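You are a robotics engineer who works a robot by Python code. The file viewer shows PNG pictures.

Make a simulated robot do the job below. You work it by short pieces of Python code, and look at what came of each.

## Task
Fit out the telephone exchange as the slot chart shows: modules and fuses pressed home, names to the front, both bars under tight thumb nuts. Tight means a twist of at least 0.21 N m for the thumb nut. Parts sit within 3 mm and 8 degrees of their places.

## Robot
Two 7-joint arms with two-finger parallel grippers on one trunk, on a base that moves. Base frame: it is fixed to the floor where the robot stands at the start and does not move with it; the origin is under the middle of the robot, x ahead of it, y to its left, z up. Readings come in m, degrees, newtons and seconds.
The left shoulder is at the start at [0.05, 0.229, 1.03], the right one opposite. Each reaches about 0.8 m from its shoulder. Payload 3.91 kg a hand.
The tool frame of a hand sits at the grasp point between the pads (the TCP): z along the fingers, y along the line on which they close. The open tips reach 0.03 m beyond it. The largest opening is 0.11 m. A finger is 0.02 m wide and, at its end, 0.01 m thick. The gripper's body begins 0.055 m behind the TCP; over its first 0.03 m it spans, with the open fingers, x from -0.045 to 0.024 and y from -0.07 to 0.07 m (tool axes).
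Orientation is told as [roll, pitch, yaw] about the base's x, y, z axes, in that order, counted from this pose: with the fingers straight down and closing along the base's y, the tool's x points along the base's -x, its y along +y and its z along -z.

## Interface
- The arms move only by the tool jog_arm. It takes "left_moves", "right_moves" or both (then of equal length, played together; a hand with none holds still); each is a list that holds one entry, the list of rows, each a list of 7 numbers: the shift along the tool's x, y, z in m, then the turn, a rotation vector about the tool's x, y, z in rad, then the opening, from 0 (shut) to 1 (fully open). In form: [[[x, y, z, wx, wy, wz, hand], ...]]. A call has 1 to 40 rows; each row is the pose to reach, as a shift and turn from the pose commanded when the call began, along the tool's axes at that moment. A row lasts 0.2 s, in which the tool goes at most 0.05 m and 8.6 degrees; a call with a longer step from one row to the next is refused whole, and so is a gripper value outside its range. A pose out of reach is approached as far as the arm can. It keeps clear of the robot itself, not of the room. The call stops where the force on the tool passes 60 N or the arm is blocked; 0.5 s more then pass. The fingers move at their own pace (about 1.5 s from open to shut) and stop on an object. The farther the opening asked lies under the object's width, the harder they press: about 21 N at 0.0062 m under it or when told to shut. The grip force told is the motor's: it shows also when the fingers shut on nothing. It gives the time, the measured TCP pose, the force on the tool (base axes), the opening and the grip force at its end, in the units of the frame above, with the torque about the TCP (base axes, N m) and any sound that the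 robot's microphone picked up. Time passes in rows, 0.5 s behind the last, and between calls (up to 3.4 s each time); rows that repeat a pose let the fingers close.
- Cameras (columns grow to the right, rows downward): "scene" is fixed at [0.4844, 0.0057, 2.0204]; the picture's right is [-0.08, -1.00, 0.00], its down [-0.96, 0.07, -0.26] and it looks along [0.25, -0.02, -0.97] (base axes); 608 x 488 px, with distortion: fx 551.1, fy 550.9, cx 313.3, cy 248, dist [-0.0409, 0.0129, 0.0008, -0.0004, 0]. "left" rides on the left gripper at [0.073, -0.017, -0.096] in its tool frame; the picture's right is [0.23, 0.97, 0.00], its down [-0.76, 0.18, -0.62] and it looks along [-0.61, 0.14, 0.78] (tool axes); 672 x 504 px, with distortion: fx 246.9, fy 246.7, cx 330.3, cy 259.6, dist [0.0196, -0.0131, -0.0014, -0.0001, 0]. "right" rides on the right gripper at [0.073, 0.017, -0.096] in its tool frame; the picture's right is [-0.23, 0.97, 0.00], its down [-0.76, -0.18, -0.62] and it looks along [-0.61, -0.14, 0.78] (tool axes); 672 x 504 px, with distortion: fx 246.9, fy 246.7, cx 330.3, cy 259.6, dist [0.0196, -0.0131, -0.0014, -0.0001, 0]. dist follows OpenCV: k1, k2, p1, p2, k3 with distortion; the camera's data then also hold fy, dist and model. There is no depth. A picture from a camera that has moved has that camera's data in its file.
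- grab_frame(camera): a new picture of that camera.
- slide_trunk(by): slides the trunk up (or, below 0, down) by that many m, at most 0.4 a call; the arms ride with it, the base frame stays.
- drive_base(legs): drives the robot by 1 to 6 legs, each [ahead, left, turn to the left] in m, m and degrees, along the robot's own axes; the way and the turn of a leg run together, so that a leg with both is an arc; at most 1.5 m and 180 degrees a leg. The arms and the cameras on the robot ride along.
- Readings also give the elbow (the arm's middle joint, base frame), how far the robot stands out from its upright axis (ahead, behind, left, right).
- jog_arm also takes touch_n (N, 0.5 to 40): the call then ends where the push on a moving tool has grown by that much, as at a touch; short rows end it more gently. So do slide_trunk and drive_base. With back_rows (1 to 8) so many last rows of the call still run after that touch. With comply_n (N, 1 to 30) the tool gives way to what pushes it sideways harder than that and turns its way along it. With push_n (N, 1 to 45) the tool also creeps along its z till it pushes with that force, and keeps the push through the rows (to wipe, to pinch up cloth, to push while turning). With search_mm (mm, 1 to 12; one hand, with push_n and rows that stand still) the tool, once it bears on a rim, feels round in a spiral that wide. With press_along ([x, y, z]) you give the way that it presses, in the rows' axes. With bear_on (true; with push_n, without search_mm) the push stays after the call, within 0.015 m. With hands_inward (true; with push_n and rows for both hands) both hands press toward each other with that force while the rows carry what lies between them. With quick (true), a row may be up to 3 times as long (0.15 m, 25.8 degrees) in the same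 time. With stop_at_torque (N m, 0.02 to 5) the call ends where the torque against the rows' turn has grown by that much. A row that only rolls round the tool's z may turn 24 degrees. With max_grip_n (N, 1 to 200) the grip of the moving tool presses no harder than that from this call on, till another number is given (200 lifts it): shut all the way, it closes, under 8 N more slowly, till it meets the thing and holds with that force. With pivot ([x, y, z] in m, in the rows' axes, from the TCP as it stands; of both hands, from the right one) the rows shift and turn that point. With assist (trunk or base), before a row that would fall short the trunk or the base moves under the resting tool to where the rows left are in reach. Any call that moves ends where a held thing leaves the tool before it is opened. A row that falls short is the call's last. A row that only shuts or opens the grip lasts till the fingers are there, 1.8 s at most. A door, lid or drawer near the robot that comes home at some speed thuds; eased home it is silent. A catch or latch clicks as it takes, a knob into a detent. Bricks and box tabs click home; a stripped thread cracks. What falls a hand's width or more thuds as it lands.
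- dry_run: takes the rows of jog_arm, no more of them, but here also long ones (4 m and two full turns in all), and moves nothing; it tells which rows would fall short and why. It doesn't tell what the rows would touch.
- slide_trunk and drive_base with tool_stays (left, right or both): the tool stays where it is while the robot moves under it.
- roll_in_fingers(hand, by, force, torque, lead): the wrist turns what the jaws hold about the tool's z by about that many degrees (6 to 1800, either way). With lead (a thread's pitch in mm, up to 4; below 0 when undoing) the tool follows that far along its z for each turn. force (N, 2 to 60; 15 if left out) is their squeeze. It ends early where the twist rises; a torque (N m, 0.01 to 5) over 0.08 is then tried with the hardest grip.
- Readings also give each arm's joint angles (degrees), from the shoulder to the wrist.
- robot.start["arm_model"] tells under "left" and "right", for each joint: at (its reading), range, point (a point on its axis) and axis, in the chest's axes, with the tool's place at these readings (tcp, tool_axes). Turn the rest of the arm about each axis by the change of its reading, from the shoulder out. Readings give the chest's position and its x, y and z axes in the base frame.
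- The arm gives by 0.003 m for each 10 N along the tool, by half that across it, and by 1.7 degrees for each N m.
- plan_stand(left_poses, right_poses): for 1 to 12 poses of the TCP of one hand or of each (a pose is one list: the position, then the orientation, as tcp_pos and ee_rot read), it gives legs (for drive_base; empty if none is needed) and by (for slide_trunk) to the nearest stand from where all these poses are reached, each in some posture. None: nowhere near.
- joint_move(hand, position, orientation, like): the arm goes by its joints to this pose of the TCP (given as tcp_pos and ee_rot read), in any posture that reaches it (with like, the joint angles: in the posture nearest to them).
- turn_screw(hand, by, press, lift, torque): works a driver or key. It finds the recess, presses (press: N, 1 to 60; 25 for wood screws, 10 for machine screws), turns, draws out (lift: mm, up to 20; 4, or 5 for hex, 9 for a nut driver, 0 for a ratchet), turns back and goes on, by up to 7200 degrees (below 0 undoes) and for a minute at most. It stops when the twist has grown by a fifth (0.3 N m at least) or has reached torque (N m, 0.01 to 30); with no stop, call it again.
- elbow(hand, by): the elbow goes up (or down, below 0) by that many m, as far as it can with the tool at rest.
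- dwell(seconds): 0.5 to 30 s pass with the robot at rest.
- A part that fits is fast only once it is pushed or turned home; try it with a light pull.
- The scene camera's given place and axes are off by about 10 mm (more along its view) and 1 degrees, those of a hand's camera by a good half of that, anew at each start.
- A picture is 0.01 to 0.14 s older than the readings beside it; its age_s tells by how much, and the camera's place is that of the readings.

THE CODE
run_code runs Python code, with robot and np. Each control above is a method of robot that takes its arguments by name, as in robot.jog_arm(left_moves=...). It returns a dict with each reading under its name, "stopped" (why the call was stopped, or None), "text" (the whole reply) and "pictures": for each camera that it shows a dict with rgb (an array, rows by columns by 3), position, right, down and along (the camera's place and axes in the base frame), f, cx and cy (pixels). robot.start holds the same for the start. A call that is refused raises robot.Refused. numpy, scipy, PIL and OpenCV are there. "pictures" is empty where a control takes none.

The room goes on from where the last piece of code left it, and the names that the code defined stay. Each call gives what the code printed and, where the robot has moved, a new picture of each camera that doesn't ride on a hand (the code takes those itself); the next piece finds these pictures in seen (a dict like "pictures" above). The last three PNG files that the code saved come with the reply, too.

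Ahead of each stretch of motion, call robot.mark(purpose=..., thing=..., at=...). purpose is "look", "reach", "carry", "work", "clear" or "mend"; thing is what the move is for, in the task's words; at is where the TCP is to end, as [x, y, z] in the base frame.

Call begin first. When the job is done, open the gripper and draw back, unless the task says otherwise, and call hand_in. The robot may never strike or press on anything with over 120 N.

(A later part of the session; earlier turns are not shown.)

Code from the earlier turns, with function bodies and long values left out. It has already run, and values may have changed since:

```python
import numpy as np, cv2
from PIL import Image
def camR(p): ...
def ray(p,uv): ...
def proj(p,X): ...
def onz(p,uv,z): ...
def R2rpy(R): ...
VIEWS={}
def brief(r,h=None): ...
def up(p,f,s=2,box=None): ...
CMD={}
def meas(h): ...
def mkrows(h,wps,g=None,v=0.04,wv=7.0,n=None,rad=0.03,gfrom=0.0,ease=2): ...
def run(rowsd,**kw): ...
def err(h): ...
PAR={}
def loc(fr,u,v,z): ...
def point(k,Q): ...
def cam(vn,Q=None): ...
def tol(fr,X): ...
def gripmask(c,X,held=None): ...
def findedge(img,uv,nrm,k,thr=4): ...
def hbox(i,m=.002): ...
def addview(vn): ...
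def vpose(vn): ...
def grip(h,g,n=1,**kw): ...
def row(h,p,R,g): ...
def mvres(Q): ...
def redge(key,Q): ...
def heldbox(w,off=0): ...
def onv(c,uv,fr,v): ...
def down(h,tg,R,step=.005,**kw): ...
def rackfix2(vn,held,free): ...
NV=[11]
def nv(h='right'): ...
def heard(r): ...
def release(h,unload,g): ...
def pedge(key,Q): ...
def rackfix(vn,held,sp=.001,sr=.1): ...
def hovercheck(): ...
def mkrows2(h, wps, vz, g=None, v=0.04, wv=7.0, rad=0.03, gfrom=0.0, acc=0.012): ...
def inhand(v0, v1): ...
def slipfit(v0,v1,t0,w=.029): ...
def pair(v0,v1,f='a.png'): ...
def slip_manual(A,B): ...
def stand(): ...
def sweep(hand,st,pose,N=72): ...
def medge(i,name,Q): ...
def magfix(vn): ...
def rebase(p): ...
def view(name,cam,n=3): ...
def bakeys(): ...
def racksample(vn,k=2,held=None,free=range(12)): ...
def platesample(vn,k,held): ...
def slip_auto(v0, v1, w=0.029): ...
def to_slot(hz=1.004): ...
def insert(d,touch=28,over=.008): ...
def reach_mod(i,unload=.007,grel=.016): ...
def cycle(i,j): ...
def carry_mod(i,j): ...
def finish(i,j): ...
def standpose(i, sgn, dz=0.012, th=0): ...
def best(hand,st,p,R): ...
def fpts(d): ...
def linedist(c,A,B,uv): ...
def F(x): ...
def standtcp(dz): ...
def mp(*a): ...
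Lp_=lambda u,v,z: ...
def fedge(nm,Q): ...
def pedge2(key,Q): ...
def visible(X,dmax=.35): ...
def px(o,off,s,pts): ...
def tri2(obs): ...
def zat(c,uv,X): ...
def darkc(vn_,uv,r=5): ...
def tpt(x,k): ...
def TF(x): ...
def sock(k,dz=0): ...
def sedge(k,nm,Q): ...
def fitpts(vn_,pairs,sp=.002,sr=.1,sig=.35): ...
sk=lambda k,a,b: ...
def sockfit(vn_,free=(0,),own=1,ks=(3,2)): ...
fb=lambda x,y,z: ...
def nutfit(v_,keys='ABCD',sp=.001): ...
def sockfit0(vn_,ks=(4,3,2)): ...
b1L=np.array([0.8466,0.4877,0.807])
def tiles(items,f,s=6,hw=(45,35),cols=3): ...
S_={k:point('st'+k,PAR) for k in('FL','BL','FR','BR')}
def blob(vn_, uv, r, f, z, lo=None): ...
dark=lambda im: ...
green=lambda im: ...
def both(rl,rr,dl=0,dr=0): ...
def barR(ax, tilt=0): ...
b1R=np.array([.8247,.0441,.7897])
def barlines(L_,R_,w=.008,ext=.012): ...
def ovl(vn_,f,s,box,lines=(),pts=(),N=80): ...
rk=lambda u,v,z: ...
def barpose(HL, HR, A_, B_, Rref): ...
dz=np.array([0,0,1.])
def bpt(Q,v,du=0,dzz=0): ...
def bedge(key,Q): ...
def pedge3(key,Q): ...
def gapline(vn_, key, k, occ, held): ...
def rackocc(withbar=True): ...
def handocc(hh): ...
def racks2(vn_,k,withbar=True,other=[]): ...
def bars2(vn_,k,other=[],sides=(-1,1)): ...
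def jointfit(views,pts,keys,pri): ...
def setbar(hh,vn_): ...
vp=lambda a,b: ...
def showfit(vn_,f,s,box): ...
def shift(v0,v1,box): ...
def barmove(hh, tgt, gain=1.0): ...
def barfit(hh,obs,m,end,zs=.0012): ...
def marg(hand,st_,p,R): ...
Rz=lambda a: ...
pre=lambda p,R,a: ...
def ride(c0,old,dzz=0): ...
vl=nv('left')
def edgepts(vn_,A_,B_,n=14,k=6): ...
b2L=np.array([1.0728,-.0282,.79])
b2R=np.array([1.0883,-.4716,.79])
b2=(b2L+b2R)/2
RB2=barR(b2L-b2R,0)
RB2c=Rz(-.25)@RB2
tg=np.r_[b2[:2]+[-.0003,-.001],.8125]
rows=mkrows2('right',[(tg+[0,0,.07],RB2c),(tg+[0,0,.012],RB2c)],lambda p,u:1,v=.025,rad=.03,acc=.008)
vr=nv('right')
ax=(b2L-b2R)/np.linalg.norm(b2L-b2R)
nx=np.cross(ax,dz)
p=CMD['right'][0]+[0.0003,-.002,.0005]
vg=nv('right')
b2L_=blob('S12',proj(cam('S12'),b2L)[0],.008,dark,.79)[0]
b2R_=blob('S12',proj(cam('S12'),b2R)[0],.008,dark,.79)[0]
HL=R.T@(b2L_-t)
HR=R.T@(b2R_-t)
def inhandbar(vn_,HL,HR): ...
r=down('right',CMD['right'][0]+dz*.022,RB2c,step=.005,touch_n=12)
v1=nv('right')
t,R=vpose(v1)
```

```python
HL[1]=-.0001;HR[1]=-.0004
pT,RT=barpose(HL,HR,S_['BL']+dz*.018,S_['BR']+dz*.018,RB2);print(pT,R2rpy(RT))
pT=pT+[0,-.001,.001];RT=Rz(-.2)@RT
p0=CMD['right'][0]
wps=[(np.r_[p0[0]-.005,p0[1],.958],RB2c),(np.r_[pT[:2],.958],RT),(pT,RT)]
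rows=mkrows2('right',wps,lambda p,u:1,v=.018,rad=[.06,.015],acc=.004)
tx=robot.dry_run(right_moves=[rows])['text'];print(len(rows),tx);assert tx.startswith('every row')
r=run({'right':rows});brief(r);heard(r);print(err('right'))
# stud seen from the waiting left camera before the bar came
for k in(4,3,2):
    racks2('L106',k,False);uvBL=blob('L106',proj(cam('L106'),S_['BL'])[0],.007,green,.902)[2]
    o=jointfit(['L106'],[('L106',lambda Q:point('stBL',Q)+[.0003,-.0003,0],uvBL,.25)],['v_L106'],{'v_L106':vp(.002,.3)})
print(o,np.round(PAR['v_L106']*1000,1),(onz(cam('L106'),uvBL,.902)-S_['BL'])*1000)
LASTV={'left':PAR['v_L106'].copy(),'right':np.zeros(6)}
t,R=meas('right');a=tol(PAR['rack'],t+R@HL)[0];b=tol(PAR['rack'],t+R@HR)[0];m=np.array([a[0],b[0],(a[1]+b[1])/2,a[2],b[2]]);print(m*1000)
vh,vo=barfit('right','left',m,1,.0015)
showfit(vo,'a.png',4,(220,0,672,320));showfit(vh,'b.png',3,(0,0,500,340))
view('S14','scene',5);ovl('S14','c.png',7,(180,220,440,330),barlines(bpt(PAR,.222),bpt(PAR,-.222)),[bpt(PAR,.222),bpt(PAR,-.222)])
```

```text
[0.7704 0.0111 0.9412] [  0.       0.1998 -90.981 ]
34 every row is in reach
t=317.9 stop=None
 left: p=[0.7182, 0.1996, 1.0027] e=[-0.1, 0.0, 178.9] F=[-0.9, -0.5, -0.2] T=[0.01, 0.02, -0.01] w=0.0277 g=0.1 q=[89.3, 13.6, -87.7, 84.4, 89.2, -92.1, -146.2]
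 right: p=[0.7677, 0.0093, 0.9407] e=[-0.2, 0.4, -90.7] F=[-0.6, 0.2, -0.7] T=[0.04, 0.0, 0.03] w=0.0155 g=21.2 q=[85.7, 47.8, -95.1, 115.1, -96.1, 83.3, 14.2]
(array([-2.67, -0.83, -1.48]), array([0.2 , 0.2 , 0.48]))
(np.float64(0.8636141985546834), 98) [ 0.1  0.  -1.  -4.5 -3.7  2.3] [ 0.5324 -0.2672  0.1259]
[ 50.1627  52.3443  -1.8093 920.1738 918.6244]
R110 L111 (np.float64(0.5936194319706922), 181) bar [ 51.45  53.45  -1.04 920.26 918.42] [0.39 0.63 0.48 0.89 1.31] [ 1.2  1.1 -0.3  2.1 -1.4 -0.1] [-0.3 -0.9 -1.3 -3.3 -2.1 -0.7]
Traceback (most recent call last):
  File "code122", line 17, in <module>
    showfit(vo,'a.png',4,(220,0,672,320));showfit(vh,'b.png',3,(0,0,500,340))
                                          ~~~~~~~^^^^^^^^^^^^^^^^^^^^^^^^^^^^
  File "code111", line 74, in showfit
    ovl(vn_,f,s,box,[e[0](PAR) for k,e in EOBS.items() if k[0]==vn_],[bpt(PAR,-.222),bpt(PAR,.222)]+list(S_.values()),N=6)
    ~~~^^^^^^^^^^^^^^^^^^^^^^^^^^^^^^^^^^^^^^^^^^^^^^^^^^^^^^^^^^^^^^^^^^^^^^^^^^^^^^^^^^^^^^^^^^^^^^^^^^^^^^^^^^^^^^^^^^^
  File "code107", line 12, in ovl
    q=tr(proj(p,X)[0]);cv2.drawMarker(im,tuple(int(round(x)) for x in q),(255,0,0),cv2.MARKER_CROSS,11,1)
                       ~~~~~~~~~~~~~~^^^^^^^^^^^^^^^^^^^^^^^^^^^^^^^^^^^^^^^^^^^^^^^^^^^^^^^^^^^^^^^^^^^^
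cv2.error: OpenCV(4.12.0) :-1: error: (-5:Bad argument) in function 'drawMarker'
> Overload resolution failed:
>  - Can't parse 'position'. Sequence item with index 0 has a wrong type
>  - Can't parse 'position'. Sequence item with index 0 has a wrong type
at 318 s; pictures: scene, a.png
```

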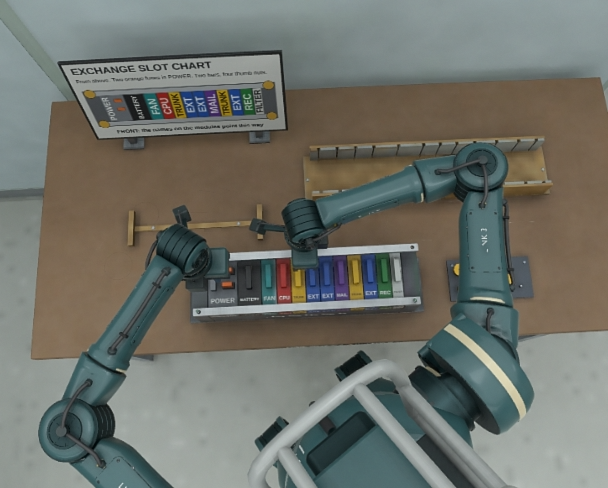

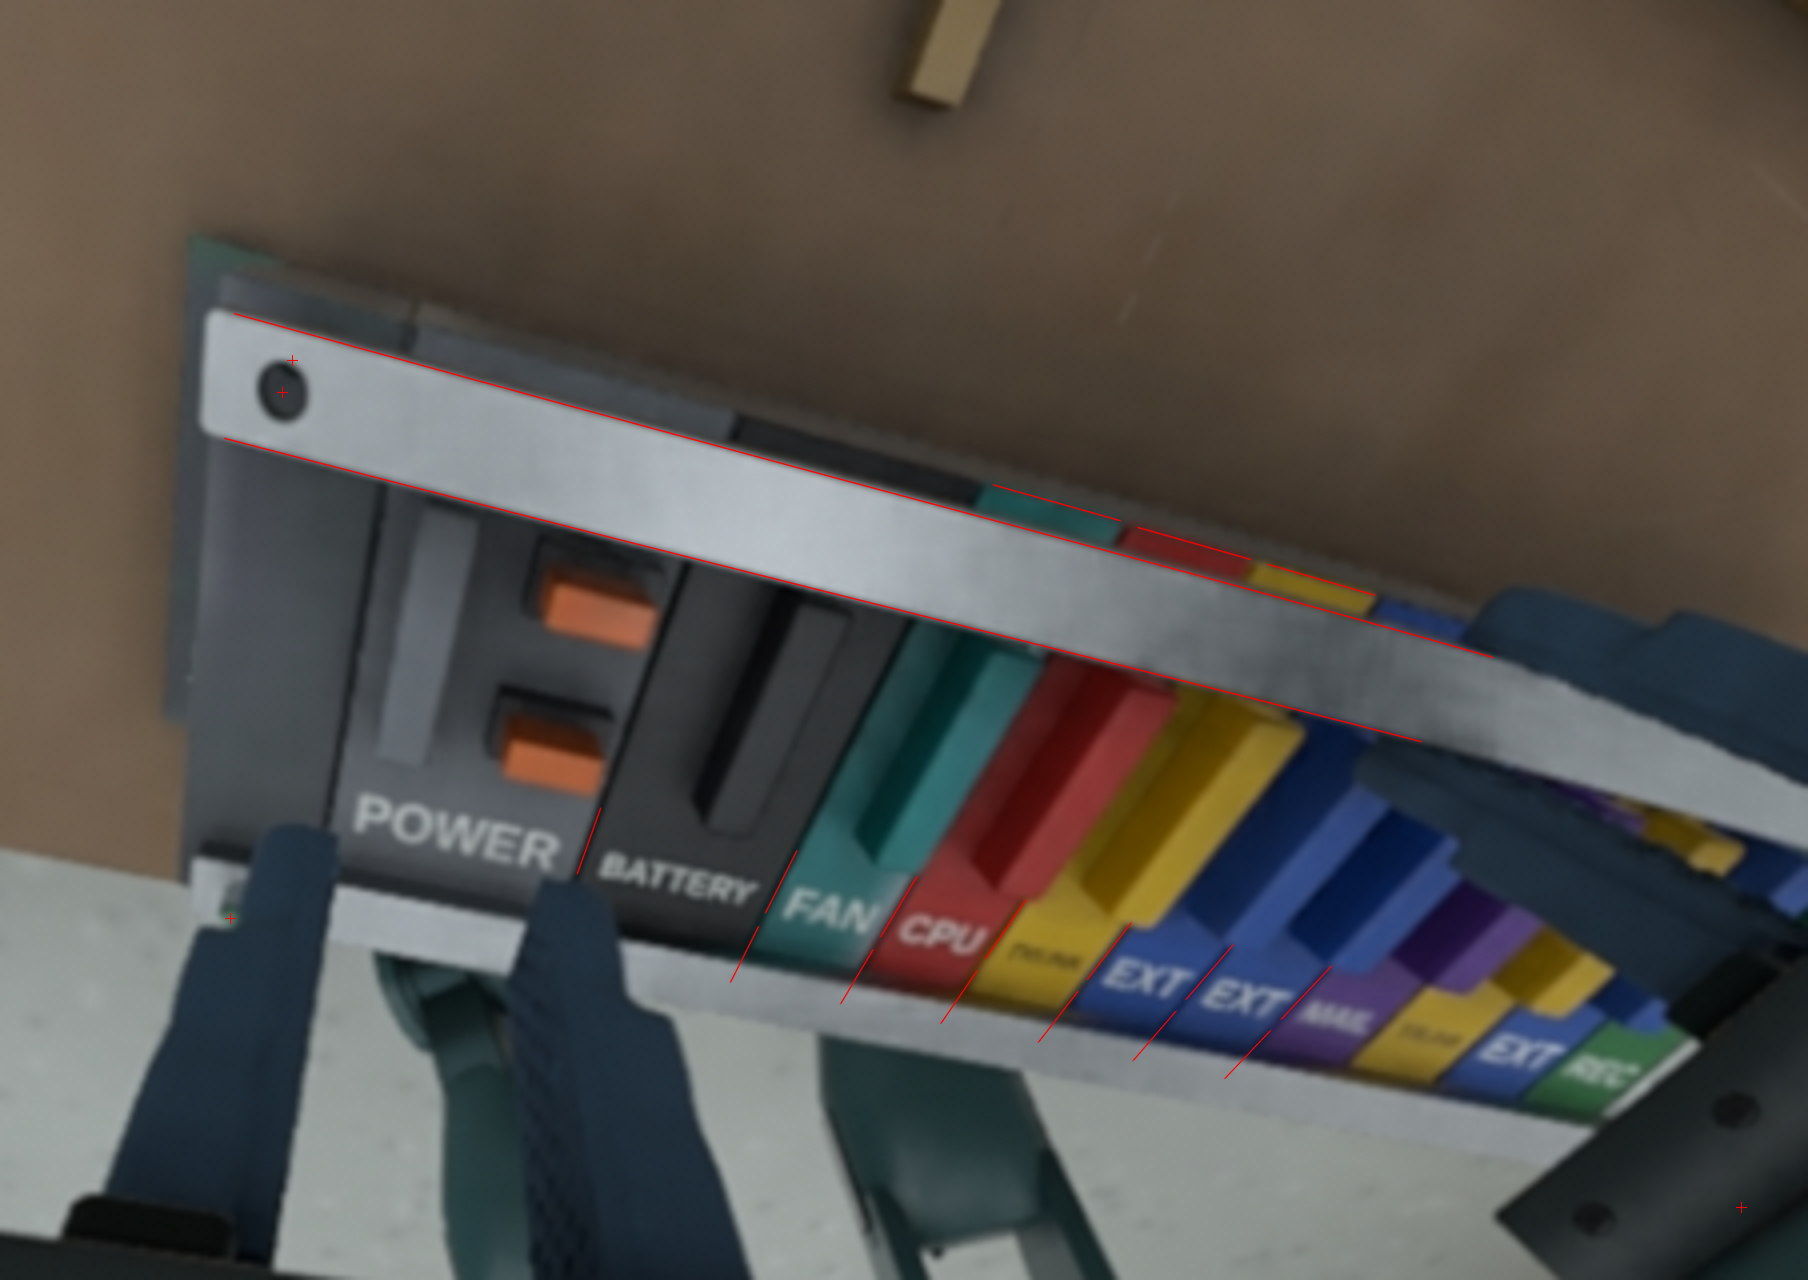

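```python
_ovl=ovl
def ovl(vn_,f,s,box,lines=(),pts=(),N=80):
    c=cam(vn_);ok=[]
    for X in pts:
        Xc=(X-c['position'])@camR(c)
        if Xc[2]>.01 and np.hypot(*Xc[:2])<1.8*Xc[2]: ok.append(X)
    _ovl(vn_,f,s,box,lines,ok,N)
showfit(vh,'b.png',3,(0,0,500,340))
view('S14','scene',6)
def scenehole(vn_,X,ref=True):
    o=blob(vn_,proj(cam(vn_),X)[0],.0072,lambda im:-im[...,0]-im[...,2],X[2])[0];return tol(PAR['rack'],o)[0]
print('BR hole',scenehole('S14',bpt(PAR,-.222))*1000)
for v_ in('S11','S12','S13'): print(v_,'BR stud',tol(PAR['rack'],blob(v_,proj(cam(v_),S_['BR'])[0],.006,green,.902)[0])[0]*1000)
for v_ in('S11','S14'): print(v_,[np.round(scenehole(v_,rk(-.054,v,.890))*1000,2) for v in(.222,-.222)])
for v_ in('S7','S8','S9'): print(v_,'BL stud',tol(PAR['rack'],blob(v_,proj(cam(v_),S_['BL'])[0],.006,green,.902)[0])[0]*1000)
def sceneedge(vn_,v0,v1,u,z):
    out=[]
    for sg in(1,-1):
        E=tol(PAR['rack'],onz(cam(vn_),edgepts(vn_,rk(u+sg*.008,v0,z),rk(u+sg*.008,v1,z),30,2),z));out.append(np.polyfit(E[:,1]-(v0+v1)/2,E[:,0],1))
    return np.round(np.array(out)*1000,2).tolist(),np.round(np.mean(out,0)*1000,2)
print(sceneedge('S14',-.21,-.08,.0535,.919),sceneedge('S14',-.21,-.08,-.054,.89),sceneedge('S14',.08,.21,-.054,.89))
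for bx in[(330,190,420,240),(330,130,400,200),(440,0,480,35)]: print(shift('L106',vo,bx))
tiles([('S14',S_['BR']),('S13',S_['BR'])],'c.png',s=24,hw=(18,14),cols=2)
```

```text
BR hole [  52.6981 -223.4246  918.4217]
S11 BR stud [  53.6008 -221.9193  902.    ]
S12 BR stud [  53.7647 -221.9326  902.    ]
S13 BR stud [  53.6838 -221.9253  902.    ]
S11 [array([-53.92, 221.07, 890.  ]), array([ -53.55, -223.27,  890.  ])]
S14 [array([-54.  , 221.09, 890.  ]), array([ -54.81, -222.98,  890.  ])]
S7 BL stud [ 54.2263 221.5132 902.    ]
S8 BL stud [ 54.2049 221.5657 902.    ]
S9 BL stud [ 54.2393 221.3608 902.    ]
([[0.46, 60.16], [-6.33, 44.42]], array([-2.93, 52.29])) ([[2.1, -45.61], [-4.47, -61.37]], array([ -1.18, -53.49])) ([[-6.42, -46.37], [1.31, -62.16]], array([ -2.55, -54.26]))
[0.5276 0.0523]
[-0.9158  0.7936]
[ 0.8786 -0.0287]
S14 (391, 234, 427, 262)
S13 (391, 234, 427, 262)
at 318 s; pictures: b.png, c.png
```

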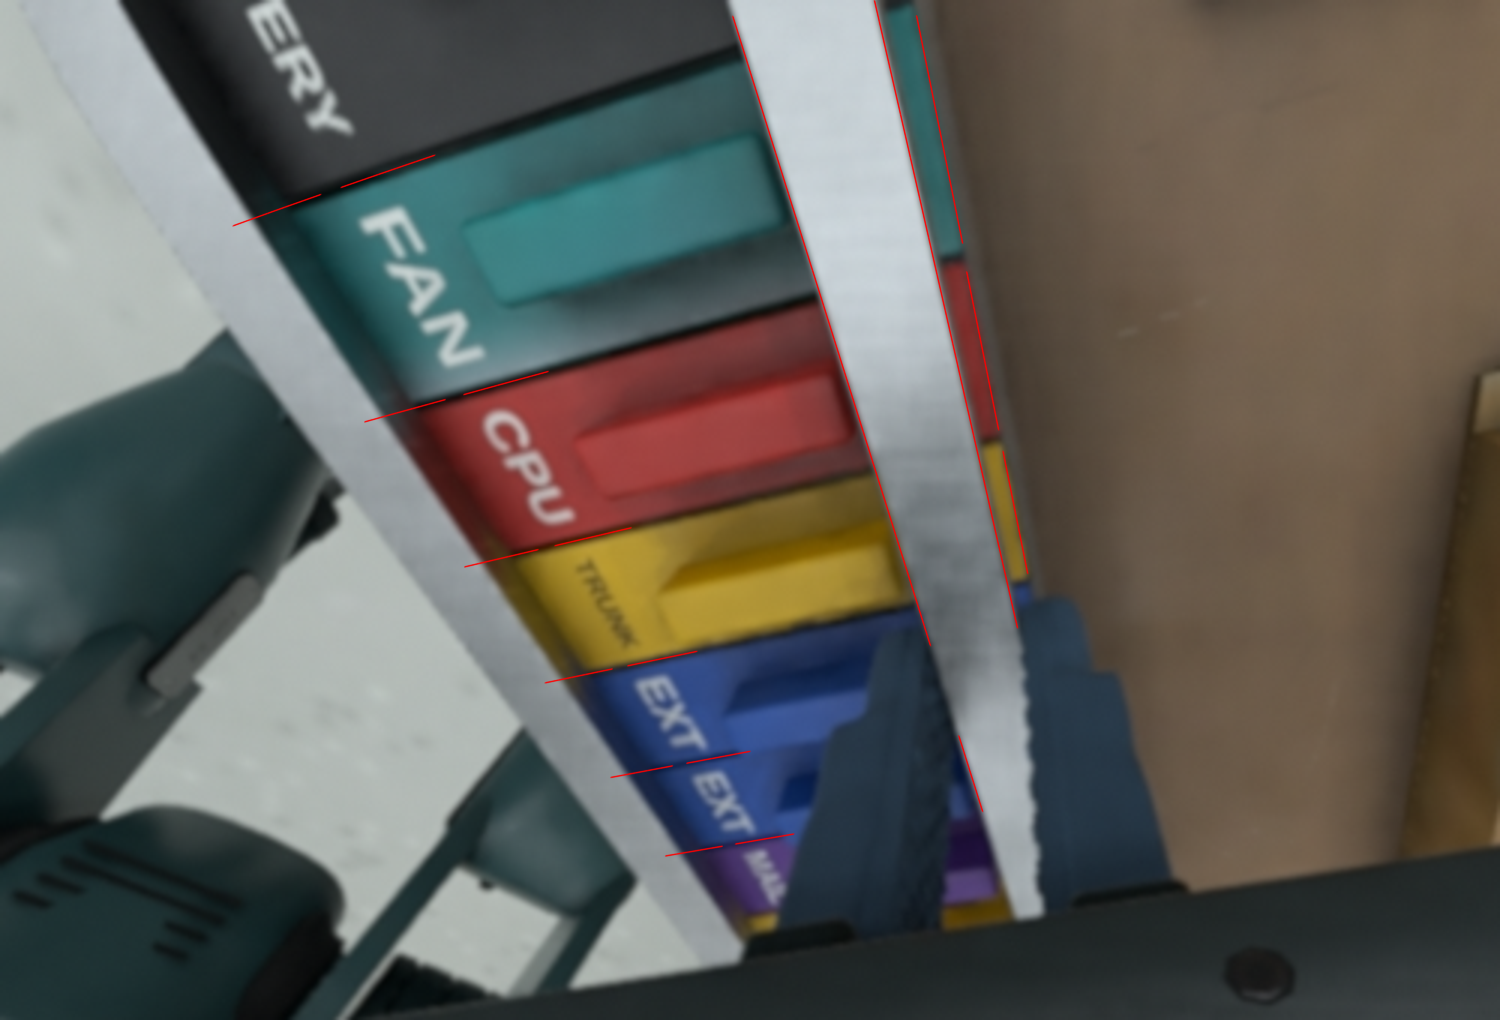

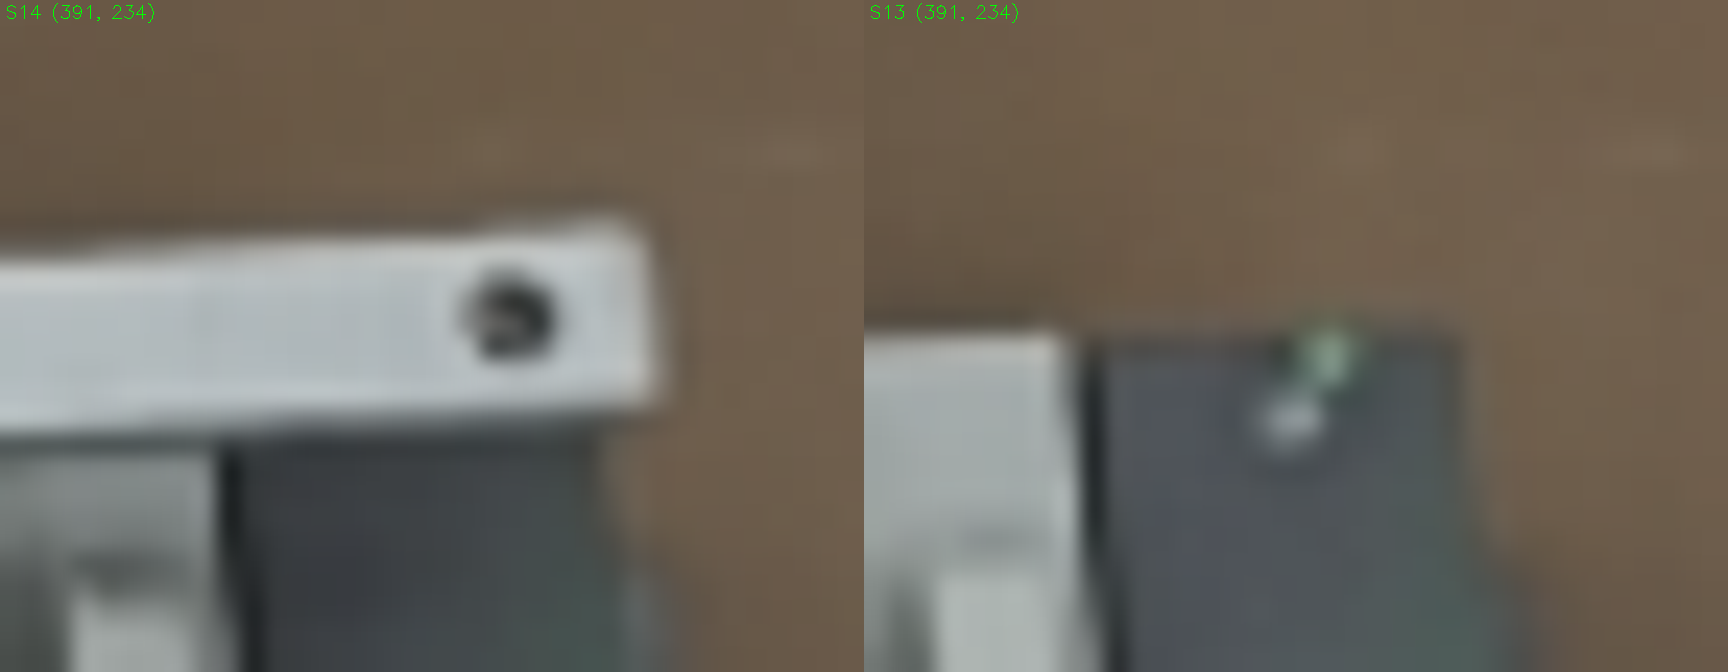

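```python
PAR['bar'][1]=.0529;PAR['bar'][2]=-.0011
LASTV={'left':PAR['v_'+vo].copy(),'right':PAR['v_'+vh].copy()*.5}
TB0=np.array([.0544,.0538,-.0001])
p1,R1,m1=barmove('right',np.r_[TB0,.9135,.9135],.85);print((p1-CMD['right'][0])*1000)
r=run({'right':mkrows('right',[(p1,R1)],n=2,ease=0)});brief(r,'right');print(err('right'))
def bar2check(m1,zs):
    global vh,vo
    vh,vo=barfit('right','left',m1,1,zs);NV[0]+=1;sn='S%d'%NV[0];view(sn,'scene',6)
    print('scene BR hole',np.round(scenehole(sn,bpt(PAR,-.222))*1000,2),sceneedge(sn,-.21,-.08,PAR['bar'][1],PAR['bar'][4])[1])
    tiles([(vo,bpt(PAR,.222)),(sn,bpt(PAR,-.222))],'b.png',s=20,hw=(22,18),cols=2);showfit(vh,'a.png',3,(0,0,500,340))
bar2check(m1,.002)
```

```text
[ 1.6523  0.8932 -4.9669]
t=318.7 stop=None
 right: p=[0.7694, 0.0103, 0.9361] e=[-0.1, 0.4, -90.7] F=[-0.5, -0.4, -1.1] T=[0.02, 0.0, -0.02] w=0.0155 g=21.0 q=[85.3, 47.8, -95.3, 114.6, -96.6, 82.8, 13.8]
(array([-2.62, -0.73, -1.11]), array([0.4 , 0.09, 0.71]))
R112 L113 (np.float64(0.5038523741107434), 151) bar [ 53.03  54.68  -1.19 916.11 914.15] [0.88 1.18 0.48 1.1  1.67] [ 1.   0.2  0.3  1.7 -0.8  0.2] [-0.5 -1.1 -1.4 -2.5 -1.1 -2. ]
scene BR hole [  54.85 -223.08  914.15] [-1.66 54.56]
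L113 (269, 75, 313, 111)
S114 (389, 228, 433, 264)
at 319 s; pictures: scene, b.png, a.png
```

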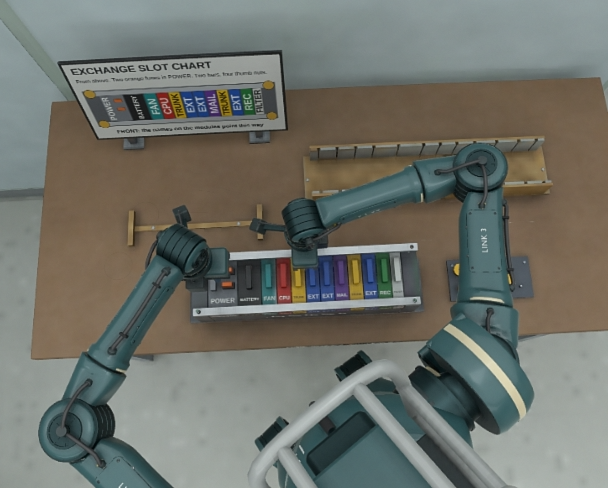

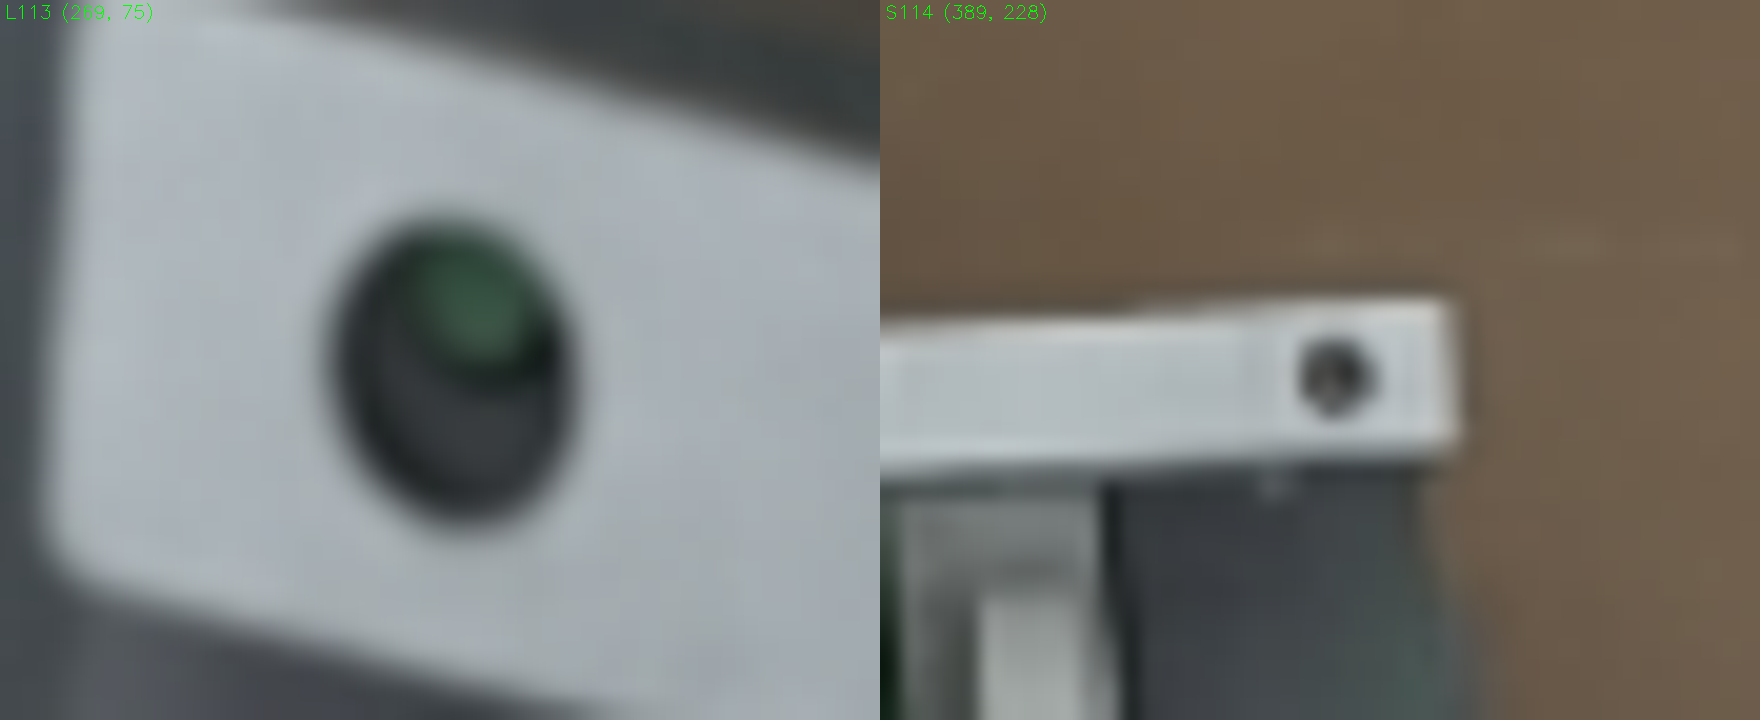

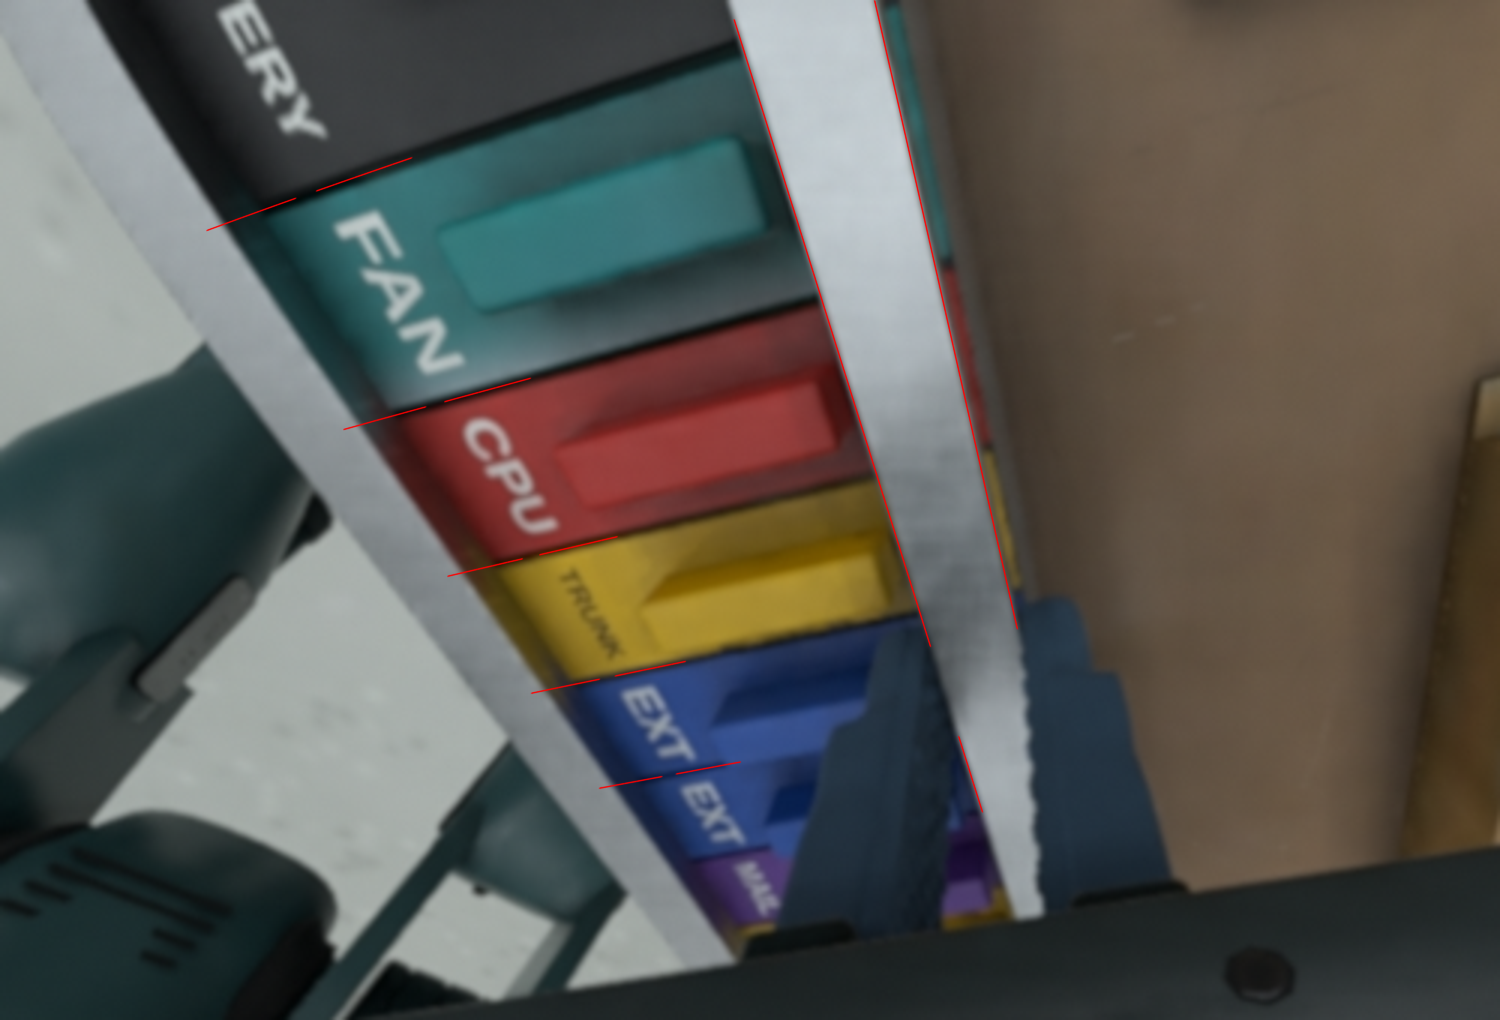

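```python
PAR['bar'][1]=.0547;PAR['bar'][2]=-.0009
zmid=PAR['bar'][3:].mean()
p1,R1,m1=barmove('right',np.r_[TB0,zmid-.0015,zmid-.002],.95);print((p1-CMD['right'][0])*1000)
zt=(m1[3]+m1[4])/2-.8905
rows=[row('right',p1,R1,0.)]+[row('right',p1-dz*s,R1,0.) for s in np.linspace(0,zt,9)[1:]]
z0=meas('right')[0][2]
r=run({'right':rows},touch_n=5);brief(r,'right');heard(r)
zb=zmid+meas('right')[0][2]-z0;print('bar top',zb)
bar2check(np.r_[m1[:3],zb,zb],.004)
```

```text
[ 0.2434  0.8149 -1.6653]
t=320.4 stop=stopped in row 6 (right hand): the force on the tool changed by as much as was asked; the commanded pose now lies on the row's line, as far along as the tool got
 right: p=[0.7699, 0.0126, 0.9285] e=[-0.3, -0.2, -91.3] F=[-0.2, 0.5, -2.2] T=[0.03, 0.0, 0.0] w=0.0155 g=20.3 q=[87.3, 46.9, -98.6, 113.8, -95.9, 81.1, 14.5]
bar top 0.9075291299062519
R115 L116 (np.float64(0.5104221232519646), 145) bar [ 55.17  53.3    0.29 906.08 907.2 ] [0.89 1.2  0.52 1.41 2.48] [ 0.9 -0.4 -0.9  2.5 -1.4  1.3] [-0.5 -1.3 -1.4 -1.9 -1.2 -2.1]
scene BR hole [  53.22 -221.73  907.2 ] [ 2.29 53.52]
L116 (269, 68, 313, 104)
S117 (388, 229, 432, 265)
at 320 s; pictures: scene, b.png, a.png
```

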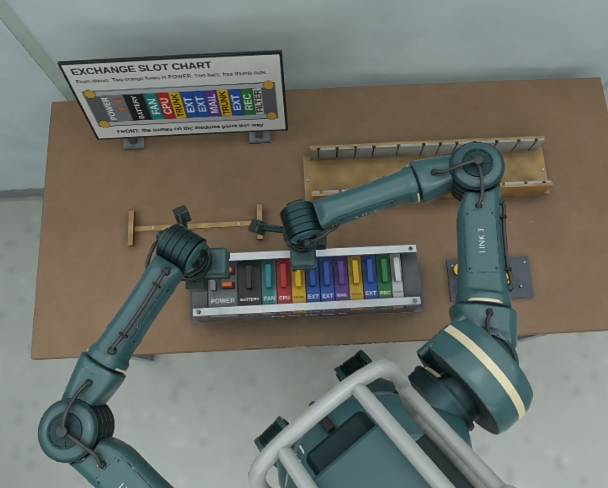

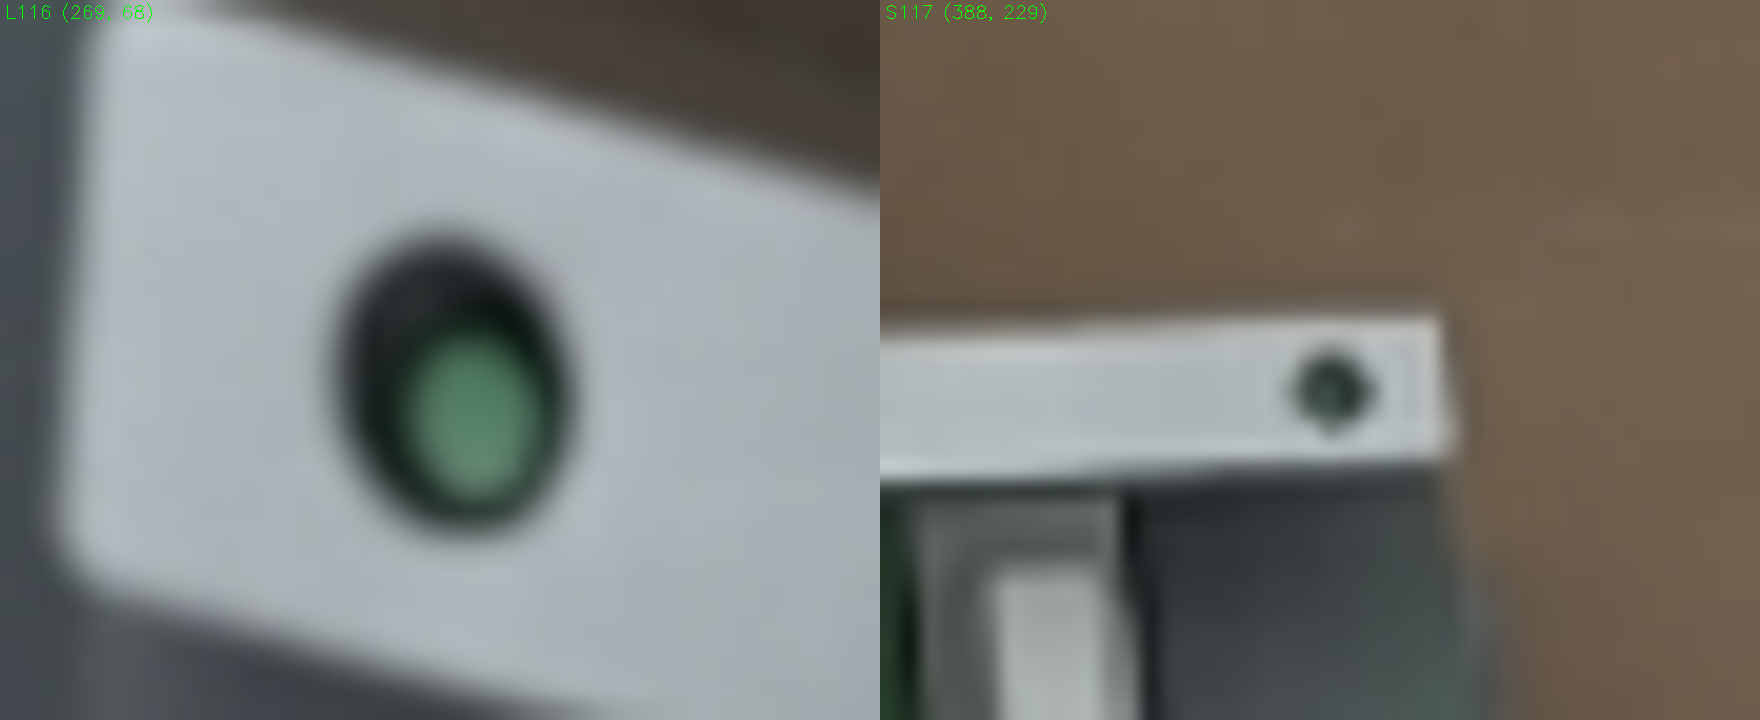

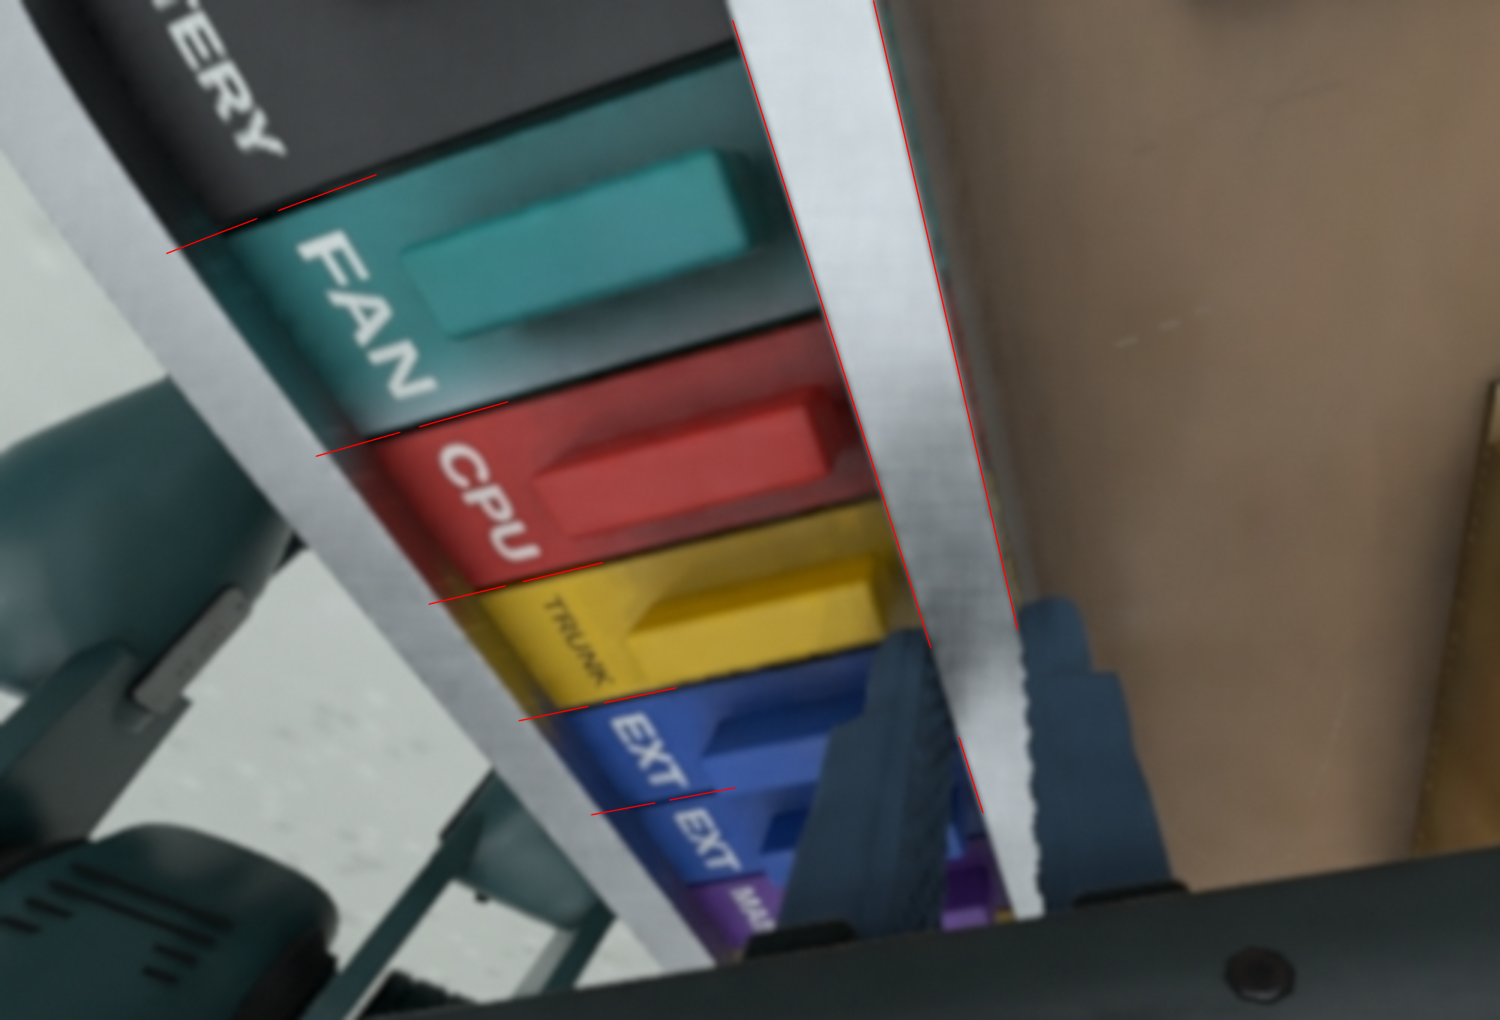

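```python
robot.mark(purpose='clear',thing='second bar',at=[.77,.0126,.97])
r=run({'right':[[0,0,0,0,0,0,.0185/.11],[0,0,0,0,0,0,.026/.11]]});brief(r,'right');heard(r)
bar2check(np.r_[.0542,.054,0,.890,.890],.005)
up(VIEWS[vo],'c.png',4,(220,0,672,320))
```

```text
t=321.1 stop=None
 right: p=[0.7713, 0.0121, 0.928] e=[-0.2, -0.2, -91.3] F=[-1.0, 0.8, -0.5] T=[0.01, 0.04, 0.0] w=0.0257 g=0.1 q=[87.2, 47.1, -98.6, 113.9, -95.9, 81.1, 14.5]
   left_mean force [-0.08, 0.1, 0.11]
   right_mean force [0.06, -0.13, -0.32]
R118 L119 (np.float64(0.5020720809479154), 150) bar [ 55.27  54.12   0.47 891.34 891.65] [0.86 1.15 0.51 1.59 2.64] [-0.  -0.7 -0.5  2.2 -0.6  1.6] [-0.1 -1.1 -1.3 -1.9 -1.5 -1.7]
scene BR hole [  54.27 -222.08  891.65] [ 2.56 53.52]
L119 (271, 67, 315, 103)
S120 (386, 231, 430, 267)
at 321 s; pictures: scene, b.png, a.png, c.png
```

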